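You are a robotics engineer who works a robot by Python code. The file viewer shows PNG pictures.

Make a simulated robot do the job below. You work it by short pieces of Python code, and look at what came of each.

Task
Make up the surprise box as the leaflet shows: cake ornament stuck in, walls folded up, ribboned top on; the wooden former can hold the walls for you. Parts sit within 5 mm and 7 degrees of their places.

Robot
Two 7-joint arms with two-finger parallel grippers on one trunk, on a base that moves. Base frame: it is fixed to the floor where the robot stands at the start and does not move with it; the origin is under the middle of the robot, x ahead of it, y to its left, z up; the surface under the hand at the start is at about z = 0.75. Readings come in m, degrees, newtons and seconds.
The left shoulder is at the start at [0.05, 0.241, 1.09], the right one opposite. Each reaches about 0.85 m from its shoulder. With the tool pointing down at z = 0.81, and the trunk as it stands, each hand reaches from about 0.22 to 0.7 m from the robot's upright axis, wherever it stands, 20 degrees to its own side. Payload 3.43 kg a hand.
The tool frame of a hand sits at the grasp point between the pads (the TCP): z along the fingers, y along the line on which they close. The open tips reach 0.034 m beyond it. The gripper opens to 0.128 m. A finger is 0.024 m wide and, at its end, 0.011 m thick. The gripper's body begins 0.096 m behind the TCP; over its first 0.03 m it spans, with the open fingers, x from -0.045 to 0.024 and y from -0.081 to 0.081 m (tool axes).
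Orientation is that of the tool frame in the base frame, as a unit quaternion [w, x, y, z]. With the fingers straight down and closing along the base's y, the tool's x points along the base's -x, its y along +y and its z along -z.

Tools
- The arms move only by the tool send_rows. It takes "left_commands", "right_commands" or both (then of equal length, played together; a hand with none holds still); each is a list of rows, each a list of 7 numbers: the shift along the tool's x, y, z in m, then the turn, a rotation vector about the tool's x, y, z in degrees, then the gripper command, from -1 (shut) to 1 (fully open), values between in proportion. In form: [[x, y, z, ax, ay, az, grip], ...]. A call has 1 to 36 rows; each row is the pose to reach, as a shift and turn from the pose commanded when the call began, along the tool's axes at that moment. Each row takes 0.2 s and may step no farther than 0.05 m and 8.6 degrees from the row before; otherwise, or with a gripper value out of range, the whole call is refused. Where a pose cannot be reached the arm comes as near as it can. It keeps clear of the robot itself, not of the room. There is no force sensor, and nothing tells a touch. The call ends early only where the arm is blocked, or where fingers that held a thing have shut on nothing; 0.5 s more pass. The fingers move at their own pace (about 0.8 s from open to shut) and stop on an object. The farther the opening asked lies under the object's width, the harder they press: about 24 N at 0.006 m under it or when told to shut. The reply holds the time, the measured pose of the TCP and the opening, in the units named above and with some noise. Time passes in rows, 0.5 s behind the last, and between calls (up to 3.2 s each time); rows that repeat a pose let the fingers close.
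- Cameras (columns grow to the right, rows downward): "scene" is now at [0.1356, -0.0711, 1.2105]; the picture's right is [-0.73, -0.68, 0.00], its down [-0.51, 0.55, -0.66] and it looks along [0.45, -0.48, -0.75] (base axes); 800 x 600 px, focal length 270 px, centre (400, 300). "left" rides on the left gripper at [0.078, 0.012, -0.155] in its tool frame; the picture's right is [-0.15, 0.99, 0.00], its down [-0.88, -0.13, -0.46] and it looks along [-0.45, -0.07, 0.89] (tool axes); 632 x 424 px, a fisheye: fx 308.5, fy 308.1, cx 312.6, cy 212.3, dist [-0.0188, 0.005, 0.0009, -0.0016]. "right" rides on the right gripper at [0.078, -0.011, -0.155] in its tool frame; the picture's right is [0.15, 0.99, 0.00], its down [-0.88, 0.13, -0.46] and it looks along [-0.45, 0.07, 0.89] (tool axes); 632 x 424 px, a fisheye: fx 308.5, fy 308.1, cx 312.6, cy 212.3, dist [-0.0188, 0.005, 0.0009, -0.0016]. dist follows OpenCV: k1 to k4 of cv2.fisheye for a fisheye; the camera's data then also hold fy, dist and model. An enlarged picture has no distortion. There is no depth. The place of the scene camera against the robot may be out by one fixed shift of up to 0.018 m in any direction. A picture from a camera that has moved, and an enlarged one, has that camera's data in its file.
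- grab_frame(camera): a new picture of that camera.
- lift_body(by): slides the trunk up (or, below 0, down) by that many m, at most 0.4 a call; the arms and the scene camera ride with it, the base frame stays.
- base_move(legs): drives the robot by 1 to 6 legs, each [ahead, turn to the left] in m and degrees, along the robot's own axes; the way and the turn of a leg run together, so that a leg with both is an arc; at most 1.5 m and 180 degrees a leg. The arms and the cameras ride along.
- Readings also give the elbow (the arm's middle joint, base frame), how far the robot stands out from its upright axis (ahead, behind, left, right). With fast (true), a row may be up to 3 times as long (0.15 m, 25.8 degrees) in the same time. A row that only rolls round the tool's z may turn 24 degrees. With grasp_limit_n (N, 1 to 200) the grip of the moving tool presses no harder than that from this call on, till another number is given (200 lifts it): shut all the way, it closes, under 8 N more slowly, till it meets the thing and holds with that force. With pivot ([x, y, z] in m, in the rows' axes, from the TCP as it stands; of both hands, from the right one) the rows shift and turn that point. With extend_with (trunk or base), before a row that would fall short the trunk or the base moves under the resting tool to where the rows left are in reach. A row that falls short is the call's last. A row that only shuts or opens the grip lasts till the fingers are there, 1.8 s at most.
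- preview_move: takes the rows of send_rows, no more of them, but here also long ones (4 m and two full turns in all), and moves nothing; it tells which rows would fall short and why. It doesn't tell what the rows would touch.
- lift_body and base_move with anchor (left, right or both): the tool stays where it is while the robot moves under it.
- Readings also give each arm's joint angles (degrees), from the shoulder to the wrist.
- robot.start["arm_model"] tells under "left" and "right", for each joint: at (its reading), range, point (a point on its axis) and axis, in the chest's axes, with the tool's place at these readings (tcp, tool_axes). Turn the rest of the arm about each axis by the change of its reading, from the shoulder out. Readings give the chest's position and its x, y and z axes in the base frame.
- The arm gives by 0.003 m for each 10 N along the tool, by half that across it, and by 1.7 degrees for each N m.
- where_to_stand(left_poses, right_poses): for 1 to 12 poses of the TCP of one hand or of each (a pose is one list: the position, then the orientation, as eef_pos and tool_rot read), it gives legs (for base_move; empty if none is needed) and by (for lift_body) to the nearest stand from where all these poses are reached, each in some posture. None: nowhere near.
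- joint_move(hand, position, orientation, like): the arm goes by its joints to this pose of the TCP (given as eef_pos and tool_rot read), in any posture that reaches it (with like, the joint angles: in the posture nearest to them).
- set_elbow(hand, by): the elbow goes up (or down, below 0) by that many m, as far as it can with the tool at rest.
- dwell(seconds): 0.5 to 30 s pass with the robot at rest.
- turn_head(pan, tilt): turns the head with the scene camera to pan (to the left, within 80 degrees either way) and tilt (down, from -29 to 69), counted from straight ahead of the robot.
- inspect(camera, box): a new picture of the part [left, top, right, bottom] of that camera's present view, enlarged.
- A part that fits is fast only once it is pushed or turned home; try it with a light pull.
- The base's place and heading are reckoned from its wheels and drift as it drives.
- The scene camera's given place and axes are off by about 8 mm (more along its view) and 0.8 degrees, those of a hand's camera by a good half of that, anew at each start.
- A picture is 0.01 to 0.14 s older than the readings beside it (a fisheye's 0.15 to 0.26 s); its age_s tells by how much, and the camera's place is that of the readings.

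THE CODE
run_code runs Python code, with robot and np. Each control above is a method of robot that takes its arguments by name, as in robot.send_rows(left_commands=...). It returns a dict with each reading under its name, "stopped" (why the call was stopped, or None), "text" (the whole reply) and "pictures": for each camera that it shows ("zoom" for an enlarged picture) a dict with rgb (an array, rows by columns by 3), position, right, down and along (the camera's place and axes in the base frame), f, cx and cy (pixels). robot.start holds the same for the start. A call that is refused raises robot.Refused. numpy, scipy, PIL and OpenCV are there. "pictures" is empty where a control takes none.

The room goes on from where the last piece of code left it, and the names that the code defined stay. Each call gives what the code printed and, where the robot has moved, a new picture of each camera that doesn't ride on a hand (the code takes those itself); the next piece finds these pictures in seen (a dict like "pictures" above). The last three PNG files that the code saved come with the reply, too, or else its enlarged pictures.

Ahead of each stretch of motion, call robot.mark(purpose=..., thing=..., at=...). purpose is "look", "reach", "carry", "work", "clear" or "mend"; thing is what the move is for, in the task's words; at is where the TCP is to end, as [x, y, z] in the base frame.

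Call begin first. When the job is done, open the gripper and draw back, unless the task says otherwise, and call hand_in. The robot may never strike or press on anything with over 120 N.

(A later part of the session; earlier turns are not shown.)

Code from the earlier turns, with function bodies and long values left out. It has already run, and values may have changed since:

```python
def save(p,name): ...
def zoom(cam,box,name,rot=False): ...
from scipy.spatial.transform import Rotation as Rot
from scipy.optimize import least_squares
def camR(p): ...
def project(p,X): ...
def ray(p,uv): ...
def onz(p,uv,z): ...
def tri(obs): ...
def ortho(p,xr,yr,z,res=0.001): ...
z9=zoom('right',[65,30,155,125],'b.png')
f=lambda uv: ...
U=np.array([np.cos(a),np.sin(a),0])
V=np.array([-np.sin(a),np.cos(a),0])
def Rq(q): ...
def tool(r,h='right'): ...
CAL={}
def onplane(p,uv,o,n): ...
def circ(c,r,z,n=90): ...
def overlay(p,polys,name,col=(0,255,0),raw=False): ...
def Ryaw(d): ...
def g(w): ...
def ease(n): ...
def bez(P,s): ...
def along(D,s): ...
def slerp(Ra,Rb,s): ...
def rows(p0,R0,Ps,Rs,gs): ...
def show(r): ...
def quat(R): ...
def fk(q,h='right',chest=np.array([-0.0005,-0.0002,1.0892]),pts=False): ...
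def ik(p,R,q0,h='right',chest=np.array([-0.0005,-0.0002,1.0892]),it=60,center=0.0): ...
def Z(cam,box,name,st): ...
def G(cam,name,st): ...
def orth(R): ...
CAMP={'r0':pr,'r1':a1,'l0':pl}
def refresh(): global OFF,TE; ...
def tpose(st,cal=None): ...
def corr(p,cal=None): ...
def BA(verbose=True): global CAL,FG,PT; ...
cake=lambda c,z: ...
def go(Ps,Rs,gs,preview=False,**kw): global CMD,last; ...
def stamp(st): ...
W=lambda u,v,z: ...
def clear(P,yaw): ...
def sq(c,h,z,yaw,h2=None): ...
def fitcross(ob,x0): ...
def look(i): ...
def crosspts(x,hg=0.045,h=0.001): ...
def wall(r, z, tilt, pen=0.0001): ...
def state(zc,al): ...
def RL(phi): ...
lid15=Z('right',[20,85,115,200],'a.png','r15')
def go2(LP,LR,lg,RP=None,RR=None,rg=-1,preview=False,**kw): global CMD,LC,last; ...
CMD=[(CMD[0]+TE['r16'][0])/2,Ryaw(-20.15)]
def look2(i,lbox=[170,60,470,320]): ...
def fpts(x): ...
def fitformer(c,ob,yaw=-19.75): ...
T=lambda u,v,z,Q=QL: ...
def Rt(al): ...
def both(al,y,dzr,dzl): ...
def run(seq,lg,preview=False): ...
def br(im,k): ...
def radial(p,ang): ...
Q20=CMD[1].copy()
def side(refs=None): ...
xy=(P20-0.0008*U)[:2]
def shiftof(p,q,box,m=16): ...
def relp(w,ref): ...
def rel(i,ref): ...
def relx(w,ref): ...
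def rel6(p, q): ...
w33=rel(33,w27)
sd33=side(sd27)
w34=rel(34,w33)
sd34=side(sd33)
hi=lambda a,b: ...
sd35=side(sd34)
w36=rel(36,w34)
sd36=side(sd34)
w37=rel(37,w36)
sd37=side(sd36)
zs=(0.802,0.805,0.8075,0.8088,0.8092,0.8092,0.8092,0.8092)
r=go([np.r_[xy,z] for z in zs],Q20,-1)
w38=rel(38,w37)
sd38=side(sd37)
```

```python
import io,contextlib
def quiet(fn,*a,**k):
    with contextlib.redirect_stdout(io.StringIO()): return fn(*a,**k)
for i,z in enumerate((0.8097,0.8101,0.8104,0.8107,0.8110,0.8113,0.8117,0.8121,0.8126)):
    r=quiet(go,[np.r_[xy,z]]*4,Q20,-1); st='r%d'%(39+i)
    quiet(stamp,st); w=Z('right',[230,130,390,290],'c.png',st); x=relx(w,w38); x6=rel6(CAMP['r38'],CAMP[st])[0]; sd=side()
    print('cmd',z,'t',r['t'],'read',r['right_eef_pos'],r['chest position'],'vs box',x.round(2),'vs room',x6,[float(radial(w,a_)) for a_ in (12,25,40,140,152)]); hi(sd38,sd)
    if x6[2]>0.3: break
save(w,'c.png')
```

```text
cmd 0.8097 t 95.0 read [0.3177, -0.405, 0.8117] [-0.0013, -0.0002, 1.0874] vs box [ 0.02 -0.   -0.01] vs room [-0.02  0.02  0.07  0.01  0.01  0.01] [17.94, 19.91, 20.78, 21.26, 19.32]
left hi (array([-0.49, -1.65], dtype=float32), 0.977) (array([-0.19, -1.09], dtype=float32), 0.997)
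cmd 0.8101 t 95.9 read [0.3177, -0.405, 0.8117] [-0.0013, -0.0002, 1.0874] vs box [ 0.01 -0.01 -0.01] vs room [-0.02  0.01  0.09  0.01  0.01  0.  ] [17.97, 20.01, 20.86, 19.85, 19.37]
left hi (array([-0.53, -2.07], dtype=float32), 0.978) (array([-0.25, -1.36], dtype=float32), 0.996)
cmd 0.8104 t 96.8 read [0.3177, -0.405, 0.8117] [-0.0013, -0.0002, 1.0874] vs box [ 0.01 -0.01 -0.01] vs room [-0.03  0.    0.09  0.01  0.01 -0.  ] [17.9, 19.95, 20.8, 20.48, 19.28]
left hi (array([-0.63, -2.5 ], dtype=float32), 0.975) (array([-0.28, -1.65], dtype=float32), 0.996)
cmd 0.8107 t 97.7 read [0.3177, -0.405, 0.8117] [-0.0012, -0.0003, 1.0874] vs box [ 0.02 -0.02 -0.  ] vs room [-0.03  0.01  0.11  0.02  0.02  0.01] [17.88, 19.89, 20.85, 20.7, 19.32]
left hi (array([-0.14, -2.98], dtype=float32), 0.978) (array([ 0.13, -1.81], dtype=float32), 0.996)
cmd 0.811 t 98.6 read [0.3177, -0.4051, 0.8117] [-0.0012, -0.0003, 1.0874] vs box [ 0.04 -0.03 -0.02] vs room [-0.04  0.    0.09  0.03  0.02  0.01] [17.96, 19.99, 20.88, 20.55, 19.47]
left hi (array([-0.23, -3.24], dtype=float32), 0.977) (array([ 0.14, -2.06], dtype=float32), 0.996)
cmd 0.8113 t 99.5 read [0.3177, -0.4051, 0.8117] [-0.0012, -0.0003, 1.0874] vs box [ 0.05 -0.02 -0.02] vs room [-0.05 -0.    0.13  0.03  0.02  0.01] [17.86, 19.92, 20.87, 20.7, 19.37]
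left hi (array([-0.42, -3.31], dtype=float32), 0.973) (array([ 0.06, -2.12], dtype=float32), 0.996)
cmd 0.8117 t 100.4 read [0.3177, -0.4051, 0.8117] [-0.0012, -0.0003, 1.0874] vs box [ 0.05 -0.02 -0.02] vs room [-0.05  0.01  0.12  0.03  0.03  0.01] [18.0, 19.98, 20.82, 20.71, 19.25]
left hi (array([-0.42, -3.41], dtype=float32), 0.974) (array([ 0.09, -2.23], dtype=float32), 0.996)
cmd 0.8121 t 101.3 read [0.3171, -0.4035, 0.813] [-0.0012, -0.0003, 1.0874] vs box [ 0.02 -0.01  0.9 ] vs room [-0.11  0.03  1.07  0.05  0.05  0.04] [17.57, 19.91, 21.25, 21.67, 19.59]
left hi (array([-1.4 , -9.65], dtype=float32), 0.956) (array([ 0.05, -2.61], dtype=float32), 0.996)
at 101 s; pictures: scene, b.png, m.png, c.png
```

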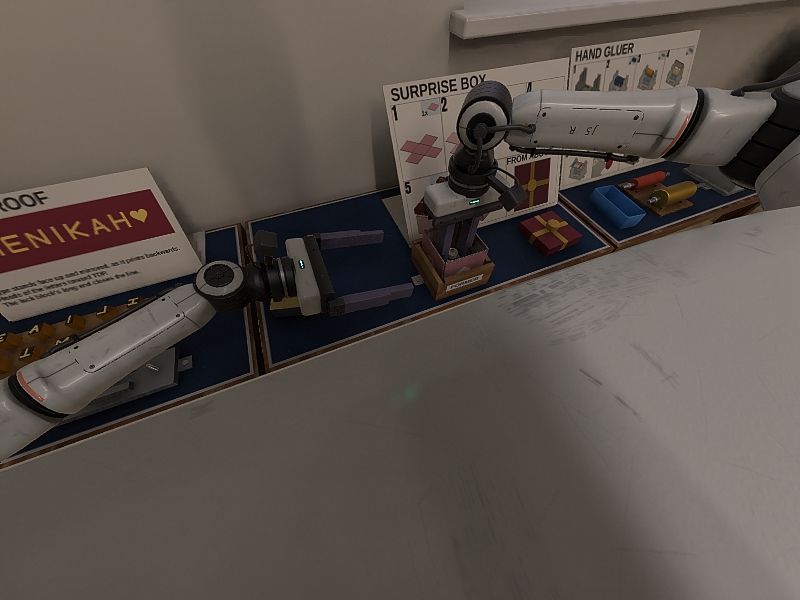

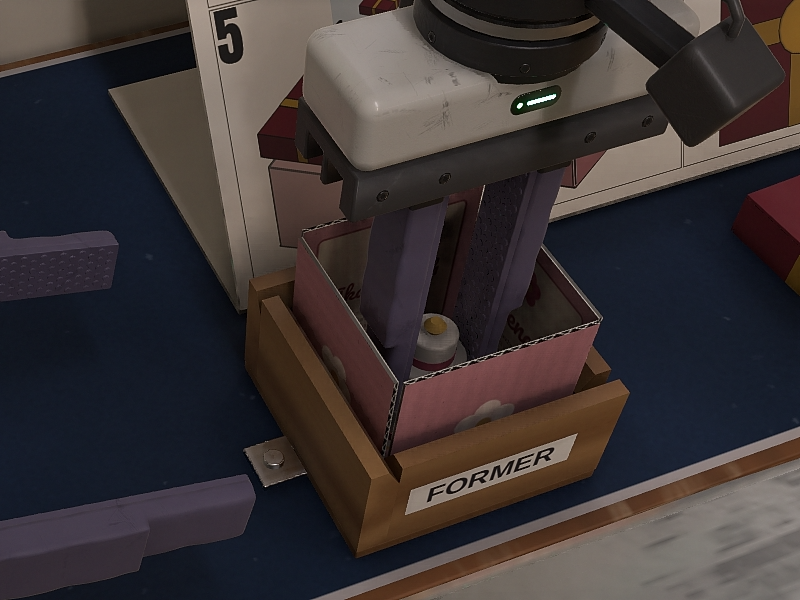

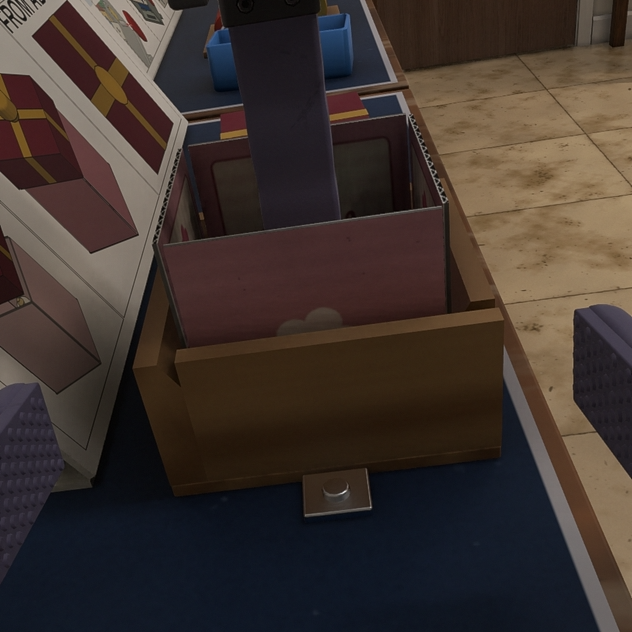

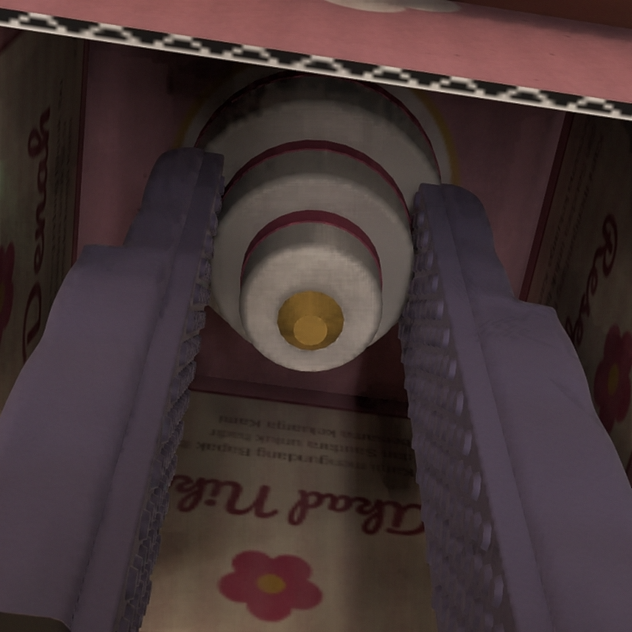

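```python
robot.mark(purpose='mend',thing='cake ornament, lifted clear and pressed home for good',at=[float(xy[0]),float(xy[1]),0.811])
zs=(0.818,0.828,0.836,0.836,0.830,0.822,0.816,0.813,0.812,0.8115,0.811,0.810,0.8085,0.806,0.8035,0.8015)+(0.8008,)*10+(0.802,0.805,0.8075,0.8088,0.8094,0.8094,0.8094)
r=go([np.r_[xy,z] for z in zs],Q20,-1)
w50=rel(50,w38); print(rel6(CAMP['r38'],CAMP['r50']))
```

```text
rows 33 max step 0.01 0.0
every row is in reach
t 108.0 stopped None
right [ 0.3177 -0.4053  0.8117] rot [  0.02  -0.11 -20.04] w 0.0324 [86.0, 57.0, -92.2, 108.0, -93.9, 85.3, -128.9] [0.0507, -0.5409, 1.0757]
left [ 0.3716 -0.2594  0.8403] rot [ 0.3  77.84 70.69] w 0.128 [54.0, 28.3, -77.9, 92.3, 131.4, -28.2, 103.0] [0.3915, 0.2521, 0.9239]
chest [-0.0013, -0.0002, 1.0874] [-0.0017, 0.0023, -20.4]
cmd [ 0.3182 -0.4028  0.8094] err [-0.0005 -0.0025  0.0023]
r50 [ 0.3177 -0.4053  0.8121] [  0.    -0.13 -20.17]
hand moved u,v,z mm [ 0.64 -0.28  0.1 ] res [-0.2  0.5  0.4 -0.4 -0.1 -0.4  0.1  0.3 -0.4  0.4] [21.14, 23.86, 25.55, 22.43, 19.3]
(array([ 0.81, -0.31,  0.09, -0.03, -0.17, -0.03]), np.float64(0.09), 18)
at 108 s; pictures: scene, c.png
```

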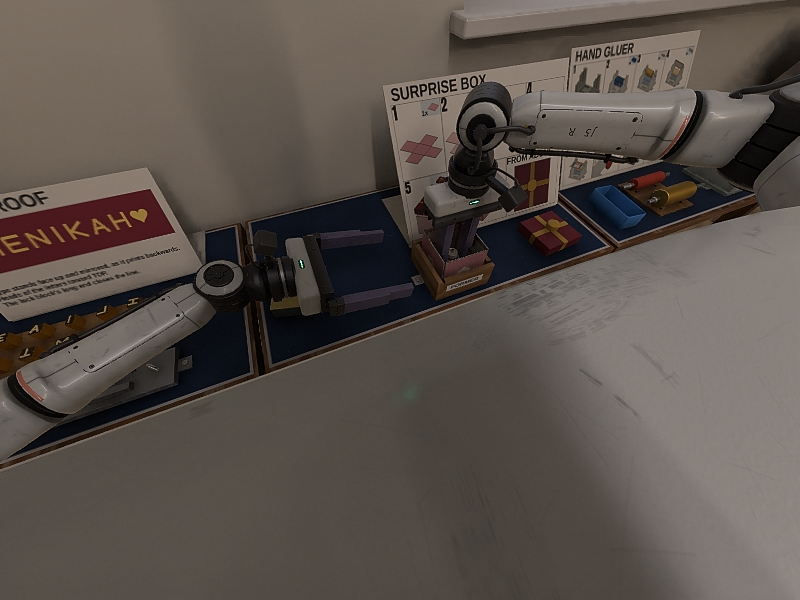

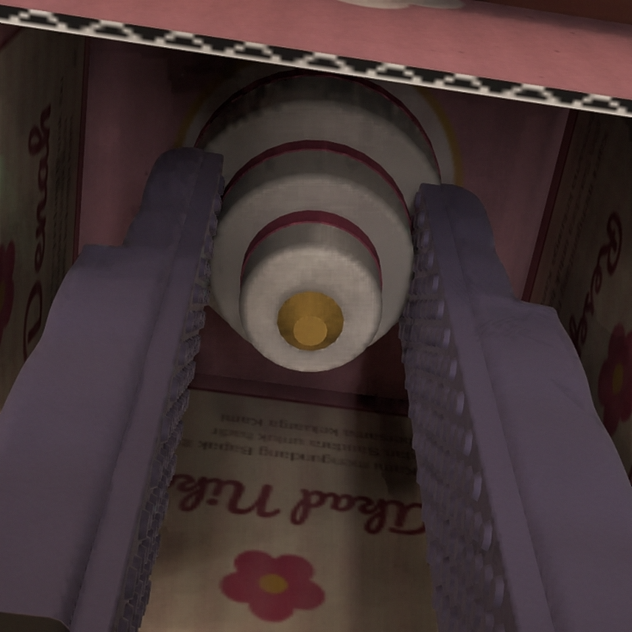

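```python
sdA=side()
robot.mark(purpose='clear',thing='cake ornament',at=[float(xy[0]),float(xy[1]),0.90])
zs=(0.8094,0.8094,0.8094,0.811,0.818,0.830,0.846,0.865,0.883,0.896,0.902)
gs=[g(0.038),g(0.044)]+[g(0.044)]*9
r=go([np.r_[xy,z] for z in zs],Q20,gs)
stamp('r51'); t1=Z('right',[215,60,425,250],'a.png','r51'); t2=Z('right',[30,70,140,185],'b.png','r51'); t3=Z('scene',[400,195,600,315],'c.png','s51')
```

```text
rows 11 max step 0.019 0.0
every row is in reach
t 111.1 stopped None
right [ 0.3164 -0.4044  0.9029] rot [  0.02  -0.11 -20.04] w 0.0458 [95.5, 56.9, -87.5, 108.1, -85.0, 95.8, -128.6] [0.0512, -0.543, 1.1077]
left [ 0.3714 -0.2595  0.8399] rot [ 0.3  77.84 70.69] w 0.128 [53.7, 28.1, -77.8, 92.1, 131.5, -28.3, 102.6] [0.3895, 0.2488, 0.9247]
chest [-0.0004, 0.0005, 1.0895] [-0.0017, 0.0023, -20.4]
cmd [ 0.3182 -0.4028  0.902 ] err [-0.0018 -0.0016  0.0009]
r51 [ 0.3168 -0.4037  0.903 ] [  0.08  -0.06 -20.11]
at 111 s; pictures: scene, a.png, b.png, c.png
```

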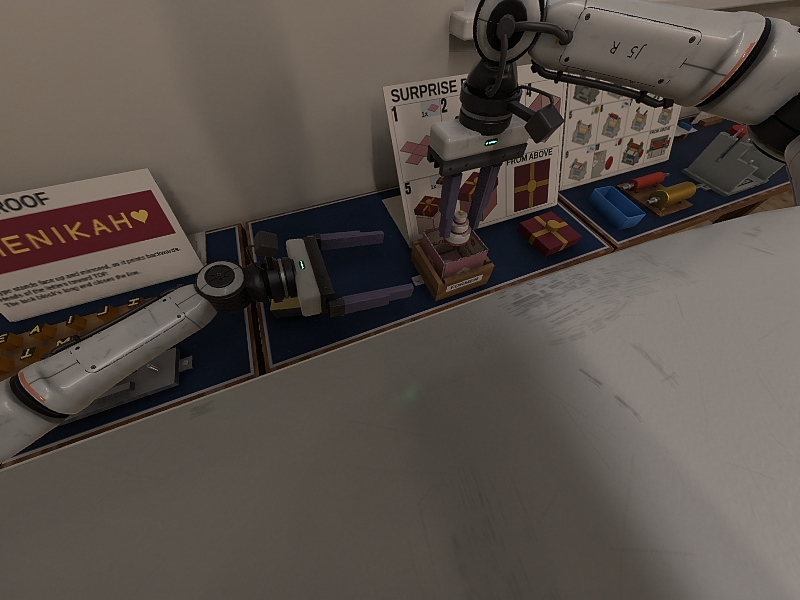

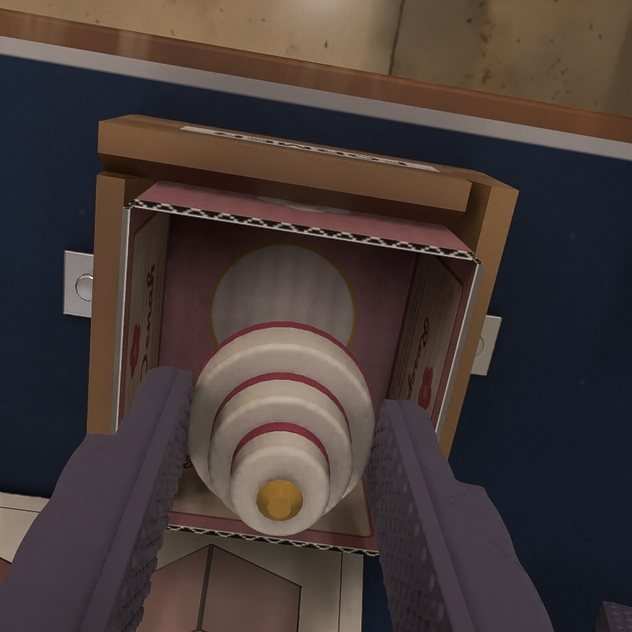

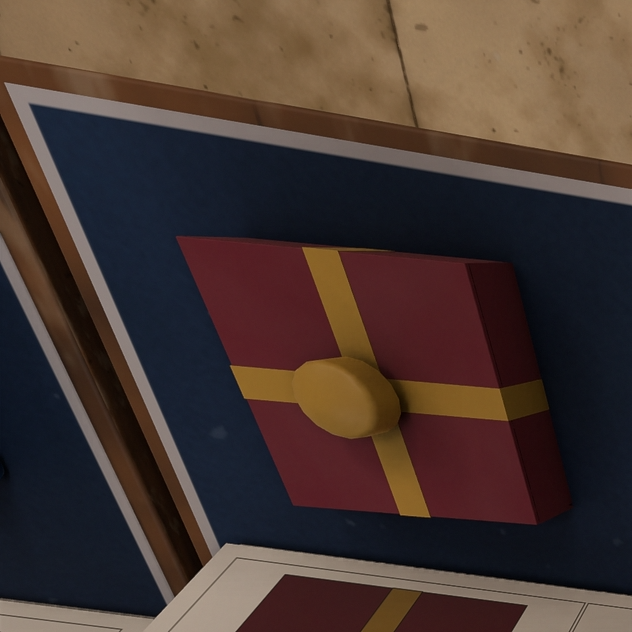

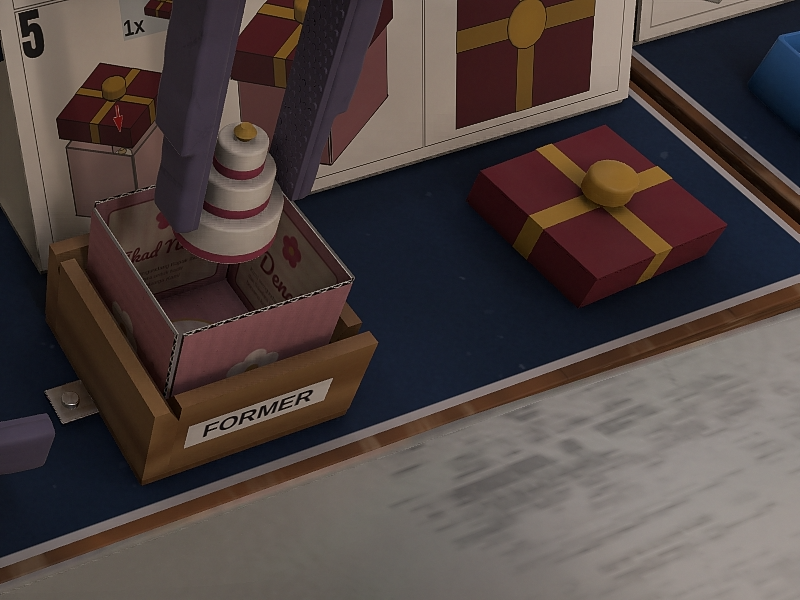

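```python
stamp('l51'); CAL['l51']=np.r_[W(-0.0004,0.0025,0.001),0,0,0]
y1=Z('left',[270,40,350,130],'a.png','l51'); y2=Z('scene',[430,200,490,255],'b.png','s51'); y3=Z('right',[230,130,390,290],'c.png','r51')
print(shiftof(w50,y3,(250,200,370,360)),shiftof(w50,y3,(250,130,390,185)))
```

```text
l51 [ 0.3713 -0.2589  0.8395] [-0.39 77.8  69.8 ]
(array([-0.93, 11.42], dtype=float32), 0.874) (array([-0.73, 10.04], dtype=float32), 0.887)
at 111 s; pictures: a.png, b.png, c.png
```

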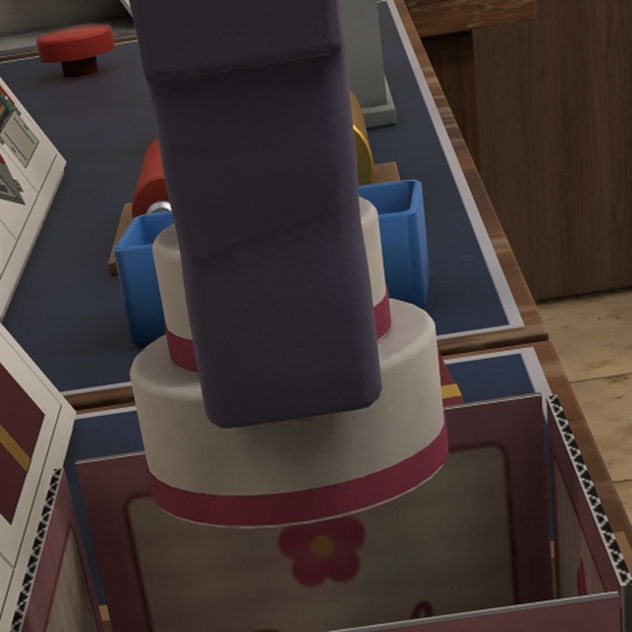

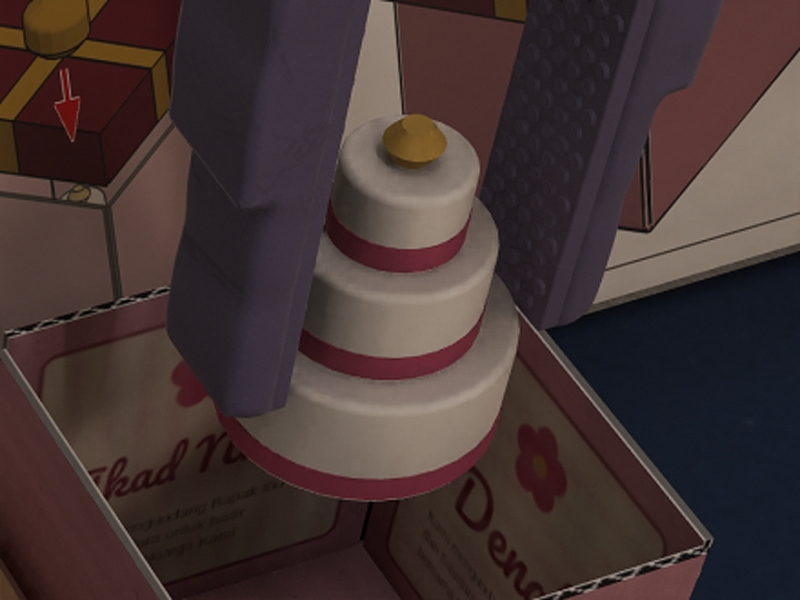

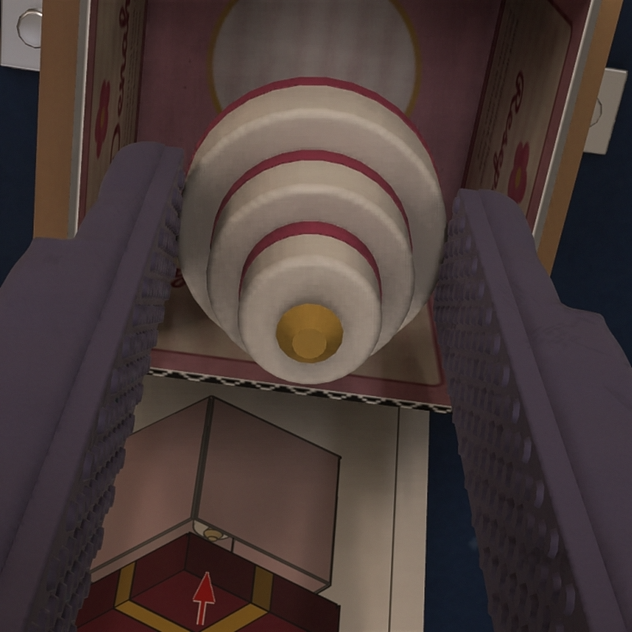

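```python
xy2=(np.r_[xy,0]-0.0012*U)[:2]
robot.mark(purpose='mend',thing='cake ornament, caught by the fingertips, set back on the box floor',at=[float(xy2[0]),float(xy2[1]),0.809])
Ps=list(bez([CMD[0],np.r_[xy2,0.812]],ease(9)))+[np.r_[xy2,0.812]]*2
r=go(Ps,Q20,g(0.044))
stamp('r52'); w52=Z('right',[230,130,390,290],'a.png','r52'); print([float(radial(w52,a_)) for a_ in (12,25,40,140,152)]); print(rel6(CAMP['r38'],CAMP['r52']))
print(shiftof(y3,w52,(250,210,370,370)))
y4=Z('scene',[410,215,500,300],'b.png','s52')
```

```text
rows 11 max step 0.0149 0.0
every row is in reach
t 113.3 stopped None
right [ 0.3174 -0.4049  0.8119] rot [  0.     0.   -20.04] w 0.0458 [85.4, 57.2, -91.7, 108.3, -94.2, 85.5, -128.8] [0.0495, -0.5403, 1.0747]
left [ 0.3716 -0.2595  0.8398] rot [ 0.3  77.84 70.69] w 0.128 [53.7, 28.2, -77.8, 92.1, 131.5, -28.3, 102.6] [0.3895, 0.2488, 0.9247]
chest [-0.0004, 0.0005, 1.0895] [-0.0017, 0.0023, -20.4]
cmd [ 0.3171 -0.4024  0.812 ] err [ 0.0003 -0.0025 -0.0001]
r52 [ 0.3167 -0.4045  0.8117] [  0.07  -0.08 -20.06]
[24.64, 27.54, 28.65, 21.91, 17.73]
(array([-0.4 , -0.89,  0.68, -0.04, -0.02, -0.01]), np.float64(0.35), 18)
(array([-0.04, -0.08], dtype=float32), 0.895)
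at 113 s; pictures: scene, a.png, b.png
```

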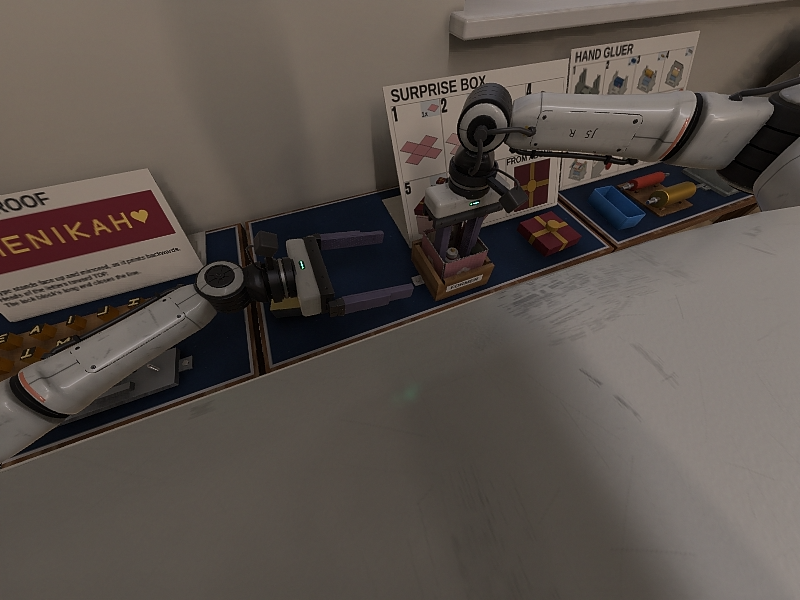

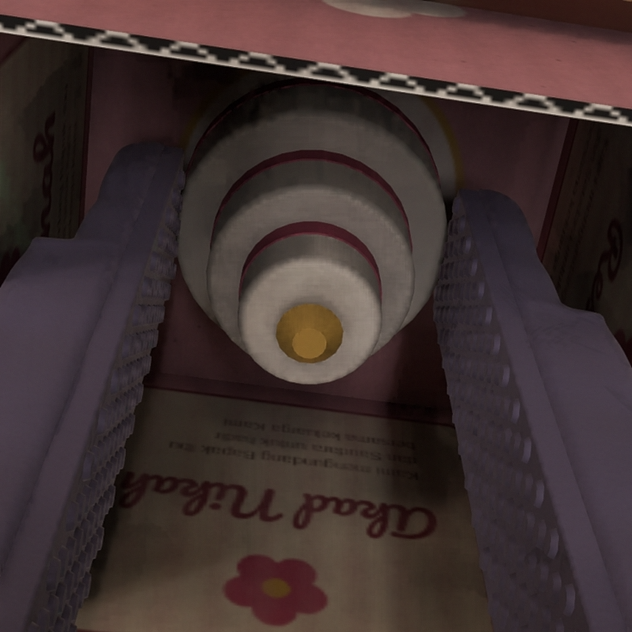

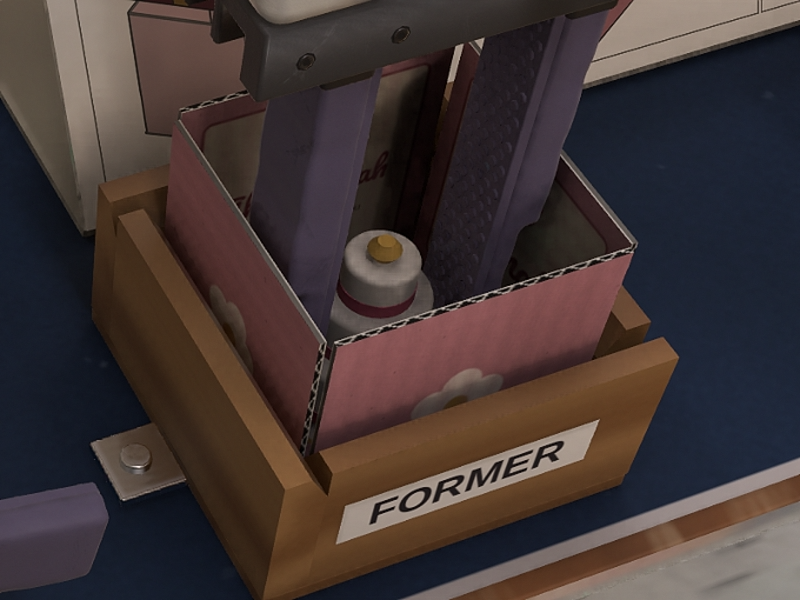

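```python
xy3=(np.r_[xy2,0]-0.0007*U+0.0009*V)[:2]
zs=(0.8116,0.8112,0.8106,0.8098,0.8088,0.8075,0.806,0.8048)+(0.804,)*7
gs=[g(0.044)]*5+[-1]*10
r=go([np.r_[xy3,z] for z in zs],Q20,gs)
stamp('r53'); w53=Z('right',[230,130,390,290],'a.png','r53'); print([float(radial(w53,a_)) for a_ in (12,25,40,140,152)]); print(rel6(CAMP['r38'],CAMP['r53']))
print(shiftof(y3,w53,(250,210,370,370)))
y5=Z('scene',[410,215,500,300],'b.png','s53'); print('cake',shiftof(y4,y5,(345,228,425,320)),'box',shiftof(y4,y5,(400,270,600,410)))
```

```text
rows 15 max step 0.0015 0.0
every row is in reach
t 116.4 stopped None
right [ 0.3157 -0.4036  0.8105] rot [ -0.19  -0.27 -20.15] w 0.0451 [85.0, 57.1, -91.7, 108.6, -94.8, 85.1, -128.4] [0.0519, -0.5412, 1.071]
left [ 0.3712 -0.2592  0.8401] rot [ 0.06 77.77 70.49] w 0.128 [53.7, 28.1, -77.8, 92.0, 131.5, -28.3, 102.6] [0.3895, 0.2488, 0.9247]
chest [-0.0009, 0.0009, 1.0895] [-0.0017, 0.0023, -20.4]
cmd [ 0.3167 -0.4013  0.804 ] err [-0.001  -0.0023  0.0065]
r53 [ 0.3158 -0.403   0.8101] [ -0.07  -0.3  -20.12]
[17.83, 19.7, 20.67, 22.78, 21.06]
(array([-0.66, -1.11, -2.39, -0.09, -0.25,  0.05]), np.float64(5.57), 18)
(array([-0.54,  0.86], dtype=float32), 0.888)
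cake (array([-4.76,  9.39], dtype=float32), 0.896) box (array([-1.  ,  0.23], dtype=float32), 0.851)
at 116 s; pictures: scene, a.png, b.png
```

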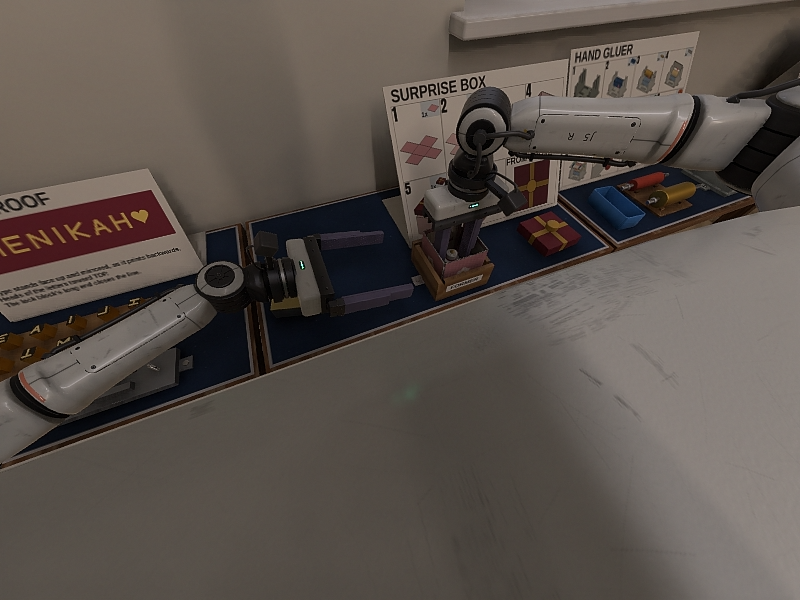

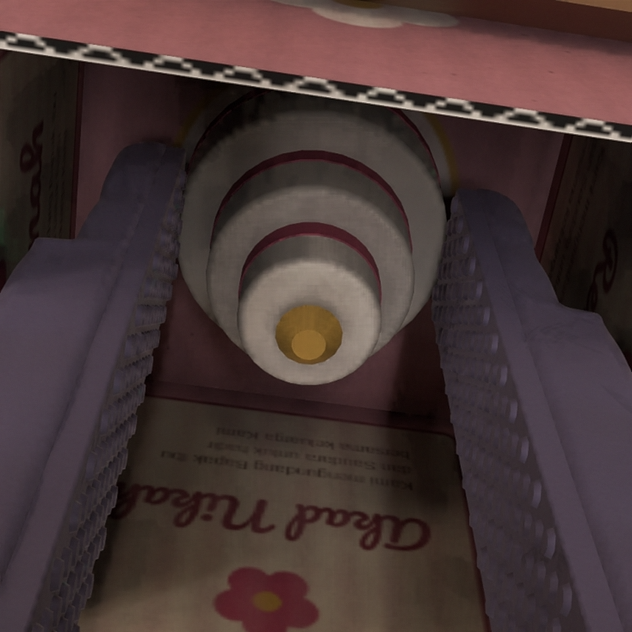

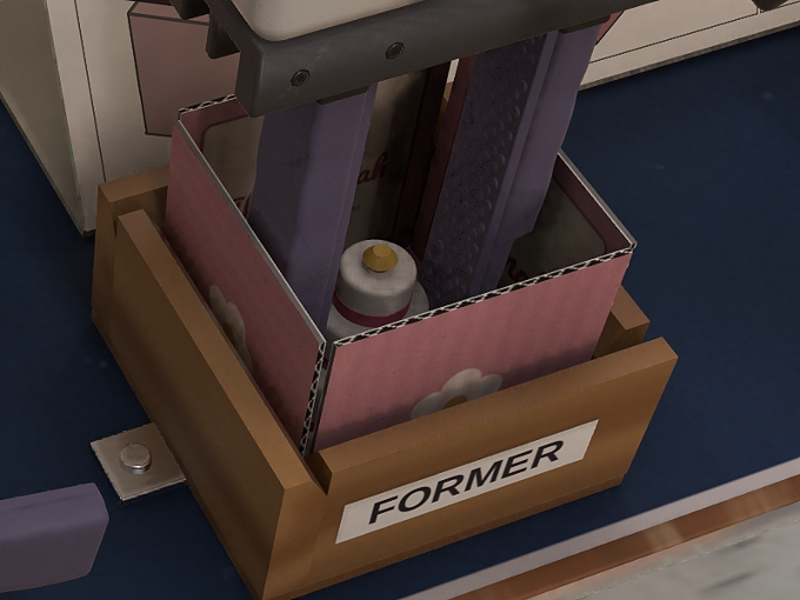

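```python
robot.mark(purpose='clear',thing='cake ornament',at=[float(xy3[0]),float(xy3[1]),0.90])
zs=(0.805,0.8065,0.8076,0.8076,0.8076,0.8076,0.8076)
r=go([np.r_[xy3,z] for z in zs],Q20,[-1,-1,-1]+[g(0.0525)]*4)
stamp('r54'); w54=Z('right',[230,130,390,290],'a.png','r54'); print(shiftof(w53,w54,(250,210,370,370)),'wall',shiftof(w53,w54,(200,440,395,615)))
y6=Z('scene',[410,215,500,300],'b.png','s54'); print('cake',shiftof(y5,y6,(345,238,420,325)),'box',shiftof(y5,y6,(400,270,600,410)))
y7=Z('right',[180,60,460,310],'c.png','r54')
```

```text
rows 7 max step 0.0015 0.0
every row is in reach
t 118.5 stopped None
right [ 0.3152 -0.4048  0.8092] rot [  0.19   0.27 -20.15] w 0.052 [84.8, 57.1, -91.7, 108.3, -94.4, 85.2, -128.7] [0.05, -0.5423, 1.0719]
left [ 0.3716 -0.2595  0.8399] rot [ 0.3  77.84 70.69] w 0.128 [53.7, 28.2, -77.8, 92.1, 131.5, -28.3, 102.6] [0.3895, 0.2488, 0.9247]
chest [-0.0004, 0.0005, 1.0895] [-0.0017, 0.0023, -20.4]
cmd [ 0.3167 -0.4013  0.8076] err [-0.0015 -0.0035  0.0016]
r54 [ 0.3156 -0.4044  0.8091] [  0.05   0.1  -19.96]
(array([-0.49,  7.66], dtype=float32), 0.977) wall (array([-0.39,  9.75], dtype=float32), 0.977)
cake (array([ 0.95, -0.33], dtype=float32), 0.963) box (array([ 0.98, -0.15], dtype=float32), 0.934)
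at 119 s; pictures: scene, a.png, b.png, c.png
```

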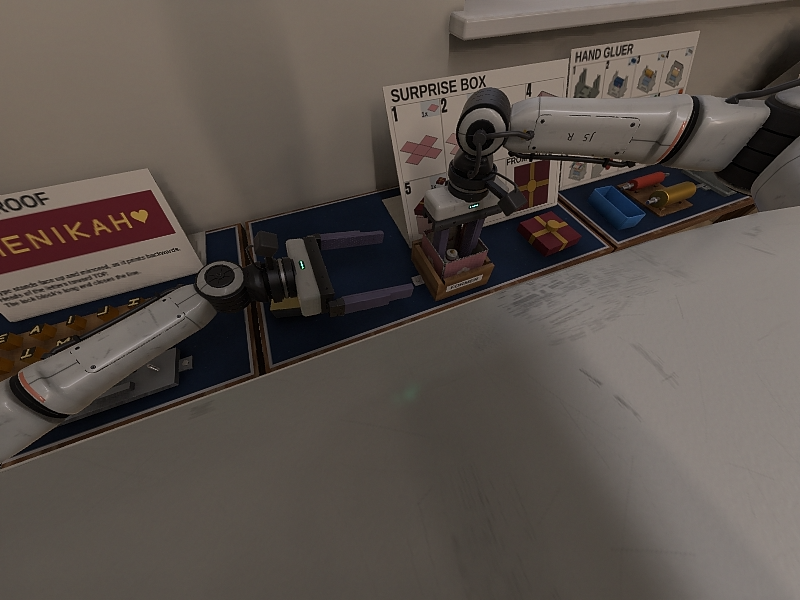

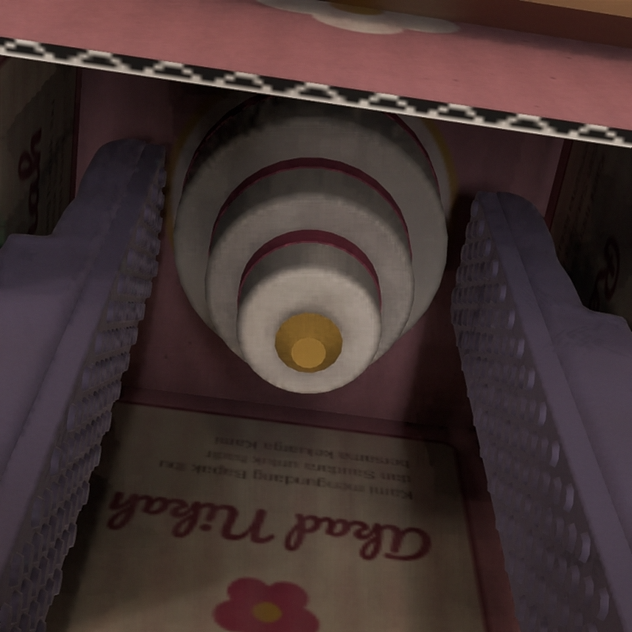

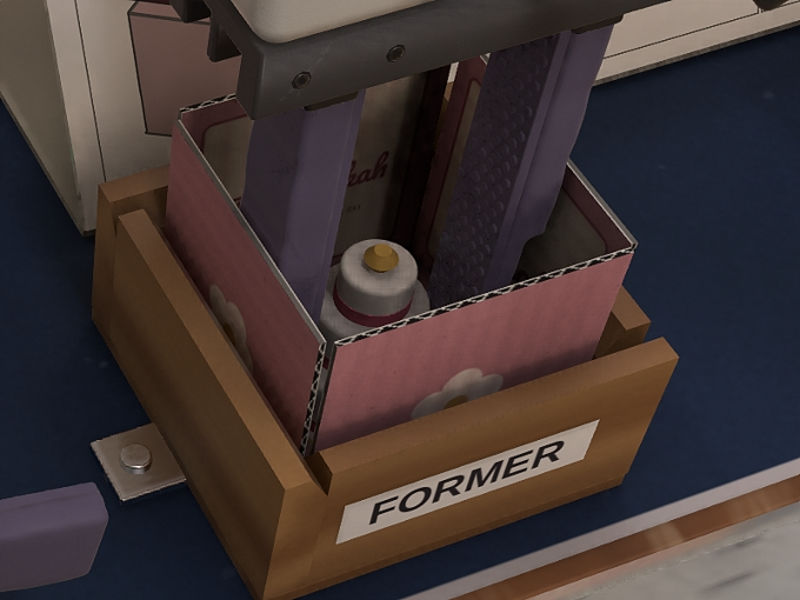

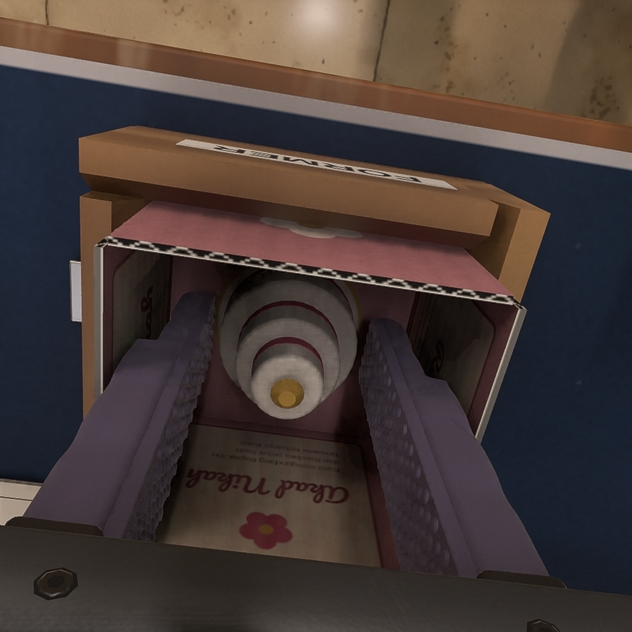

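```python
lid54=Z('right',[0,95,85,220],'a.png','r54')
def lidpts(x):
    c0=W(x[0],x[1],0); R=Rot.from_euler('z',x[2],degrees=True).as_matrix(); h=x[3]
    return {n+k:c0+R@np.array([a*h,b*h,z]) for n,(a,b) in (('NL',(-1,1)),('NR',(-1,-1)),('FL',(1,1)),('FR',(1,-1))) for k,z in (('t',x[4]),('b',x[5]))}
ob=[(z9,'NRt',(215,162)),(z9,'NLt',(499,295)),(z9,'FLt',(474,544)),(z9,'FRt',(219,436)),(z9,'NLb',(537,303)),(z9,'FLb',(510,538)),
(lid15,'NRt',(98,188)),(lid15,'NLt',(451,219)),(lid15,'FLt',(552,528)),(lid15,'FRt',(261,507)),(lid15,'NLb',(514,217)),(lid15,'FLb',(600,503))]
cs={id(p):corr(p) for p,_,_ in ob}
s=least_squares(lambda x:np.r_[np.concatenate([project(cs[id(p)],lidpts(x)[n])-uv for p,n,uv in ob]),(x[5]-0.7485)/0.0003],[0.447,-0.54,-16,0.049,0.773,0.7485],x_scale=[.001,.001,1,.001,.001,.001]); print(s.x,s.fun.round(1)); xl=s.x
print({n:project(corr(lid54),X).round(0).tolist() for n,X in lidpts(xl).items()})
c=corr(y7); xr=fitformer(c,[('NRt',(79,140)),('NLt',(550,214))])
for z in (0.8405,0.8415):
    for nm,uv in (('near outer R',(104,237)),('near outer L',(519,297)),('right outer',(94,246)),('left outer',(526,308))):
        X=onz(c,uv,z); print(z,nm,round(X@U,4),round(X@V,4))
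stamp('l54'); y8=Z('left',[250,90,380,170],'b.png','l54')
```

```text
[  0.4454  -0.5386 -16.1888   0.0488   0.7751   0.75  ] [-4.7 -0.  -3.9  1.9 -4.9  0.7 -4.4  1.6 -1.5  1.8 -3.2  0.2  2.5 -1.8
  0.1 -2.3  2.2 -3.1  4.5 -2.8  5.4 -0.9  3.8 -2.7  4.9]
{'NLt': [393.0, 207.0], 'NLb': [494.0, 205.0], 'NRt': [-31.0, 169.0], 'NRb': [123.0, 171.0], 'FLt': [547.0, 553.0], 'FLb': [614.0, 519.0], 'FRt': [215.0, 530.0], 'FRb': [316.0, 497.0]}
[  0.4374  -0.2721   0.0011 -19.8163] [ 0.3  0.2 -0.3 -0.3 -0.3  1.1]
0.8405 near outer R 0.3913 -0.3173
0.8405 near outer L 0.3909 -0.227
0.8405 right outer 0.3935 -0.3194
0.8405 left outer 0.3931 -0.2246
0.8415 near outer R 0.391 -0.3171
0.8415 near outer L 0.3906 -0.2274
0.8415 right outer 0.3932 -0.3191
0.8415 left outer 0.3928 -0.2251
l54 [ 0.3714 -0.2588  0.8395] [-0.41 77.79 69.79]
at 119 s; pictures: a.png, b.png
```

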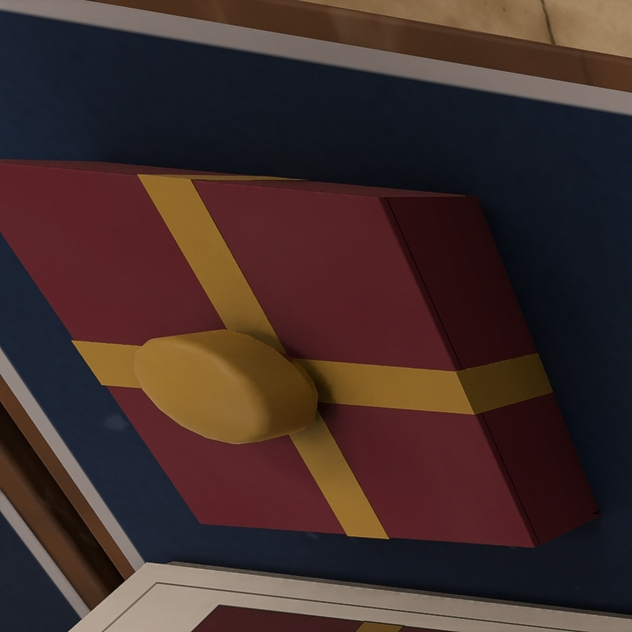

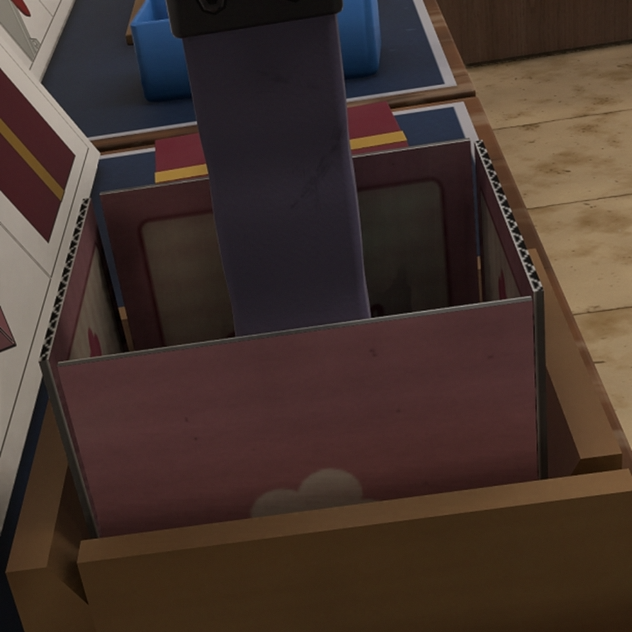

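```python
hl=W(0.4443,-0.5400,0.826); P0=CMD[0].copy()
up_=[P0+[0,0,d] for d in (0.002,0.006,0.013,0.025,0.042,0.062)]
n=14; t=np.arange(1,n+1)/n; s=1.0*t+1.0*t**2-1.0*t**3
cur=bez([up_[-1],up_[-1]+[0,0,0.045],up_[-1]+[0,0,0.07],hl+[0,0,0.10],hl],s)
Ps=up_+list(cur)+[hl]
for P in cur: print(round(P@V,3),round(P[2],3),end=' | ')
yw=[-20.15]*6+list(-20.15+(20.15-16.25)*np.clip((s-0.15)/0.85,0,1))+[-16.25]
gs=[g(0.0525)]*8+[g(w) for w in (0.062,0.08,0.098,0.112,0.12)]; gs+= [g(0.12)]*(len(Ps)-len(gs))
robot.mark(purpose='reach',thing='ribboned top',at=W(0.4443,-0.54,0.795).tolist())
r=go(Ps,[Ryaw(y) for y in yw],gs)
stamp('r55'); lid55=Z('right',[190,70,450,290],'a.png','r55'); y9=Z('scene',[410,215,500,300],'b.png','s55'); print('cake',shiftof(y6,y9,(345,238,420,325)),'box',shiftof(y6,y9,(400,270,600,410)),'former',shiftof(y6,y9,(330,420,610,550)))
stamp('l55'); y10=Z('left',[250,90,380,170],'c.png','l55')
```

```text
-0.273 0.895 | -0.295 0.912 | -0.324 0.918 | -0.356 0.918 | -0.388 0.916 | -0.42 0.911 | -0.45 0.903 | -0.477 0.893 | -0.501 0.881 | -0.52 0.867 | -0.532 0.852 | -0.538 0.839 | -0.54 0.829 | -0.54 0.826 | rows 21 max step 0.0322 0.44
right hand would fall short: row 16, 17, 18, 19, 20, 21 (row 16: joint 7 at its end (1 is at the shoulder); short by 0.02 m and 0.0 degrees; another posture of the arm reaches the last pose; with extend_with the robot looks for a place from which the rows are in reach)
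r55 [ 0.3156 -0.4044  0.8091] [  0.05   0.1  -19.96]
cake (array([0., 0.], dtype=float32), 1.0) box (array([-0.01,  0.  ], dtype=float32), 0.999) former (array([ 0.01, -0.  ], dtype=float32), 1.0)
l55 [ 0.3714 -0.2588  0.8395] [-0.41 77.79 69.79]
at 119 s; pictures: scene, a.png, b.png, c.png
```

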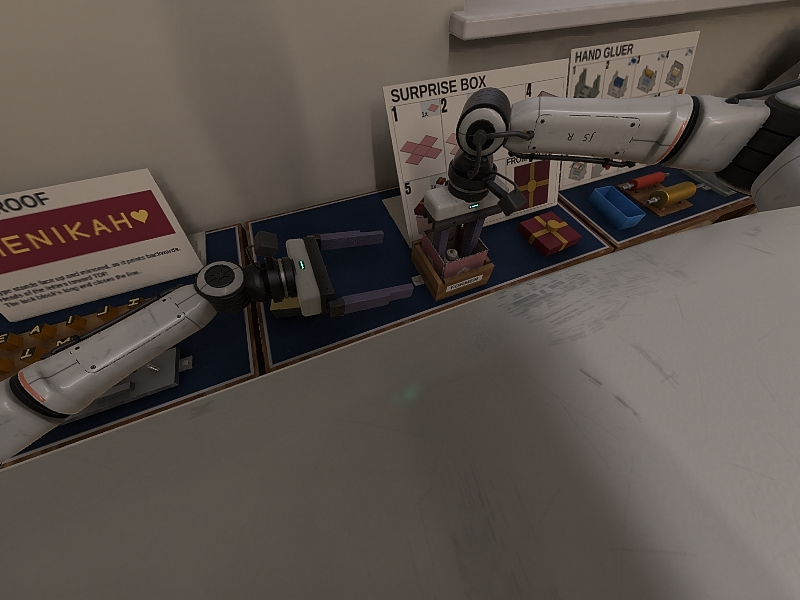

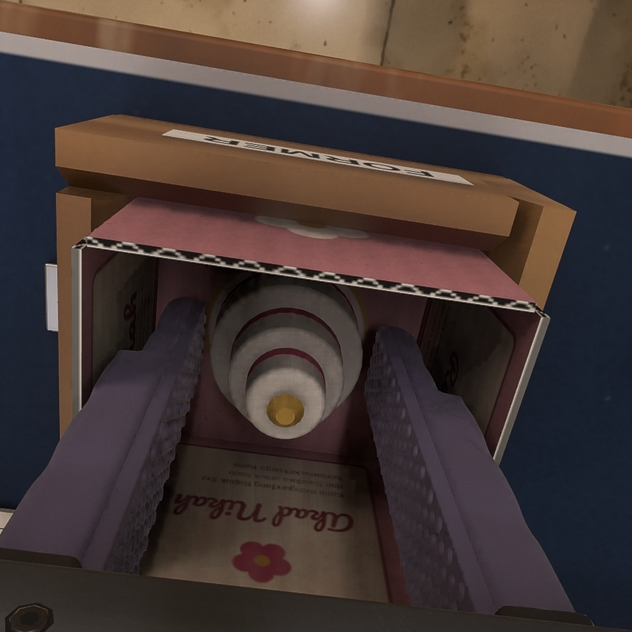

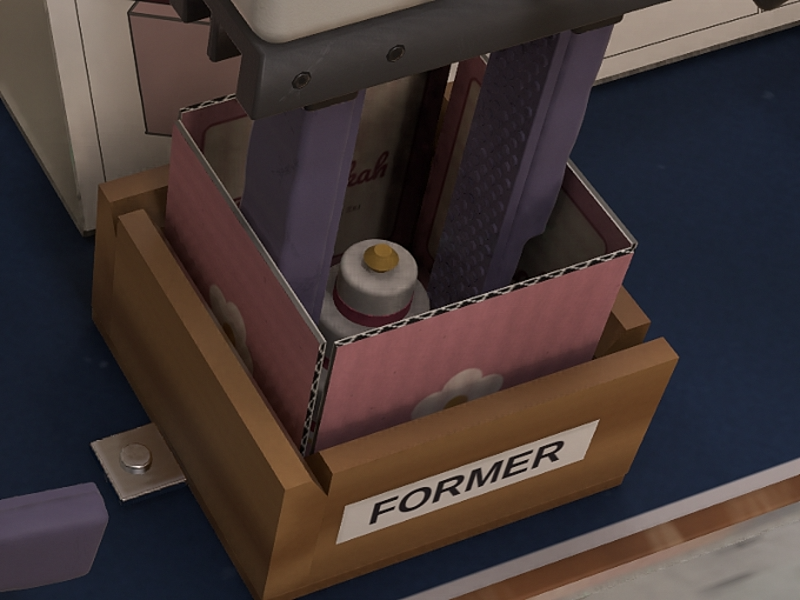

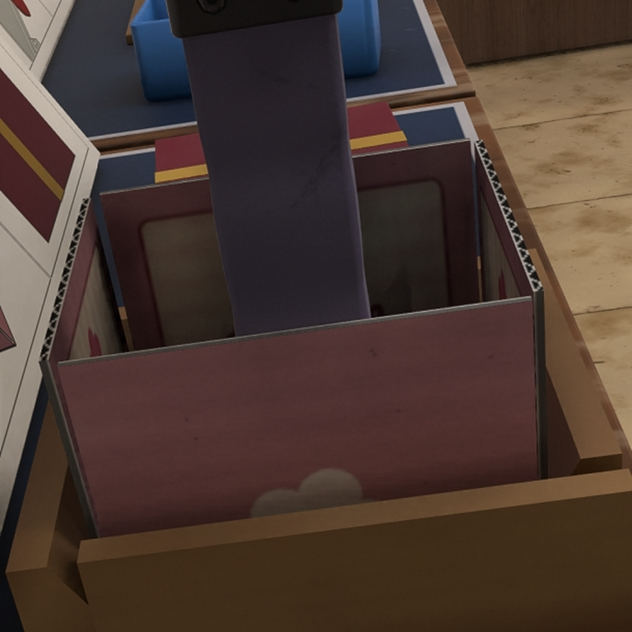

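```python
n=16; t=np.arange(1,n+1)/n; s=1.1*t+0.8*t**2-0.9*t**3
cur=bez([up_[-1],up_[-1]+[0,0,0.045],up_[-1]+[0,0,0.07],hl+[0,0,0.10],hl],s)
Ps=up_+list(cur)+[hl,hl]
wr=np.array([0,2,5,7.5,8.2,8.2,8.2,8.2,8.2,8.2,7.8,6.5,4.5,2.5,1,0]); fr=np.cumsum(wr)/wr.sum()
yw=[-20.15]*6+list(-20.15+(20.15-106.25)*fr)+[-106.25]*2
gs=[g(0.0525)]*8+[g(w) for w in (0.062,0.08,0.098,0.112,0.118)]; gs+= [g(0.118)]*(len(Ps)-len(gs))
r=go(Ps,[Ryaw(y) for y in yw],gs)
stamp('r55'); lid55=Z('right',[190,70,450,290],'a.png','r55'); y9=Z('scene',[410,215,500,300],'b.png','s55'); print('cake',shiftof(y6,y9,(345,238,420,325)),'box',shiftof(y6,y9,(400,270,600,410)),'former',shiftof(y6,y9,(330,420,610,550)))
stamp('l55'); y10=Z('left',[250,90,380,170],'c.png','l55')
```

```text
rows 24 max step 0.0282 8.21
every row is in reach
t 123.4 stopped None
right [ 0.2317 -0.6611  0.8277] rot [  -0.11    0.23 -106.42] w 0.1181 [87.1, 75.5, -91.2, 78.5, -89.8, 86.0, -90.9] [-0.049, -0.5536, 1.0849]
left [ 0.3716 -0.2595  0.8398] rot [ 0.3  77.84 70.69] w 0.128 [53.6, 28.1, -77.8, 91.9, 131.5, -28.3, 102.4] [0.3895, 0.2488, 0.9247]
chest [0.0011, 0.0001, 1.0897] [-0.0017, 0.0023, -20.4]
cmd [ 0.2328 -0.6594  0.826 ] err [-0.0011 -0.0017  0.0017]
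r55 [ 0.2317 -0.661   0.8272] [  -0.07    0.09 -106.44]
cake (array([-0.47,  2.4 ], dtype=float32), 0.899) box (array([-0.83,  2.48], dtype=float32), 0.856) former (array([-0.7 ,  2.14], dtype=float32), 0.997)
l55 [ 0.3714 -0.2589  0.8394] [-0.44 77.79 69.76]
at 123 s; pictures: scene, a.png, b.png, c.png
```

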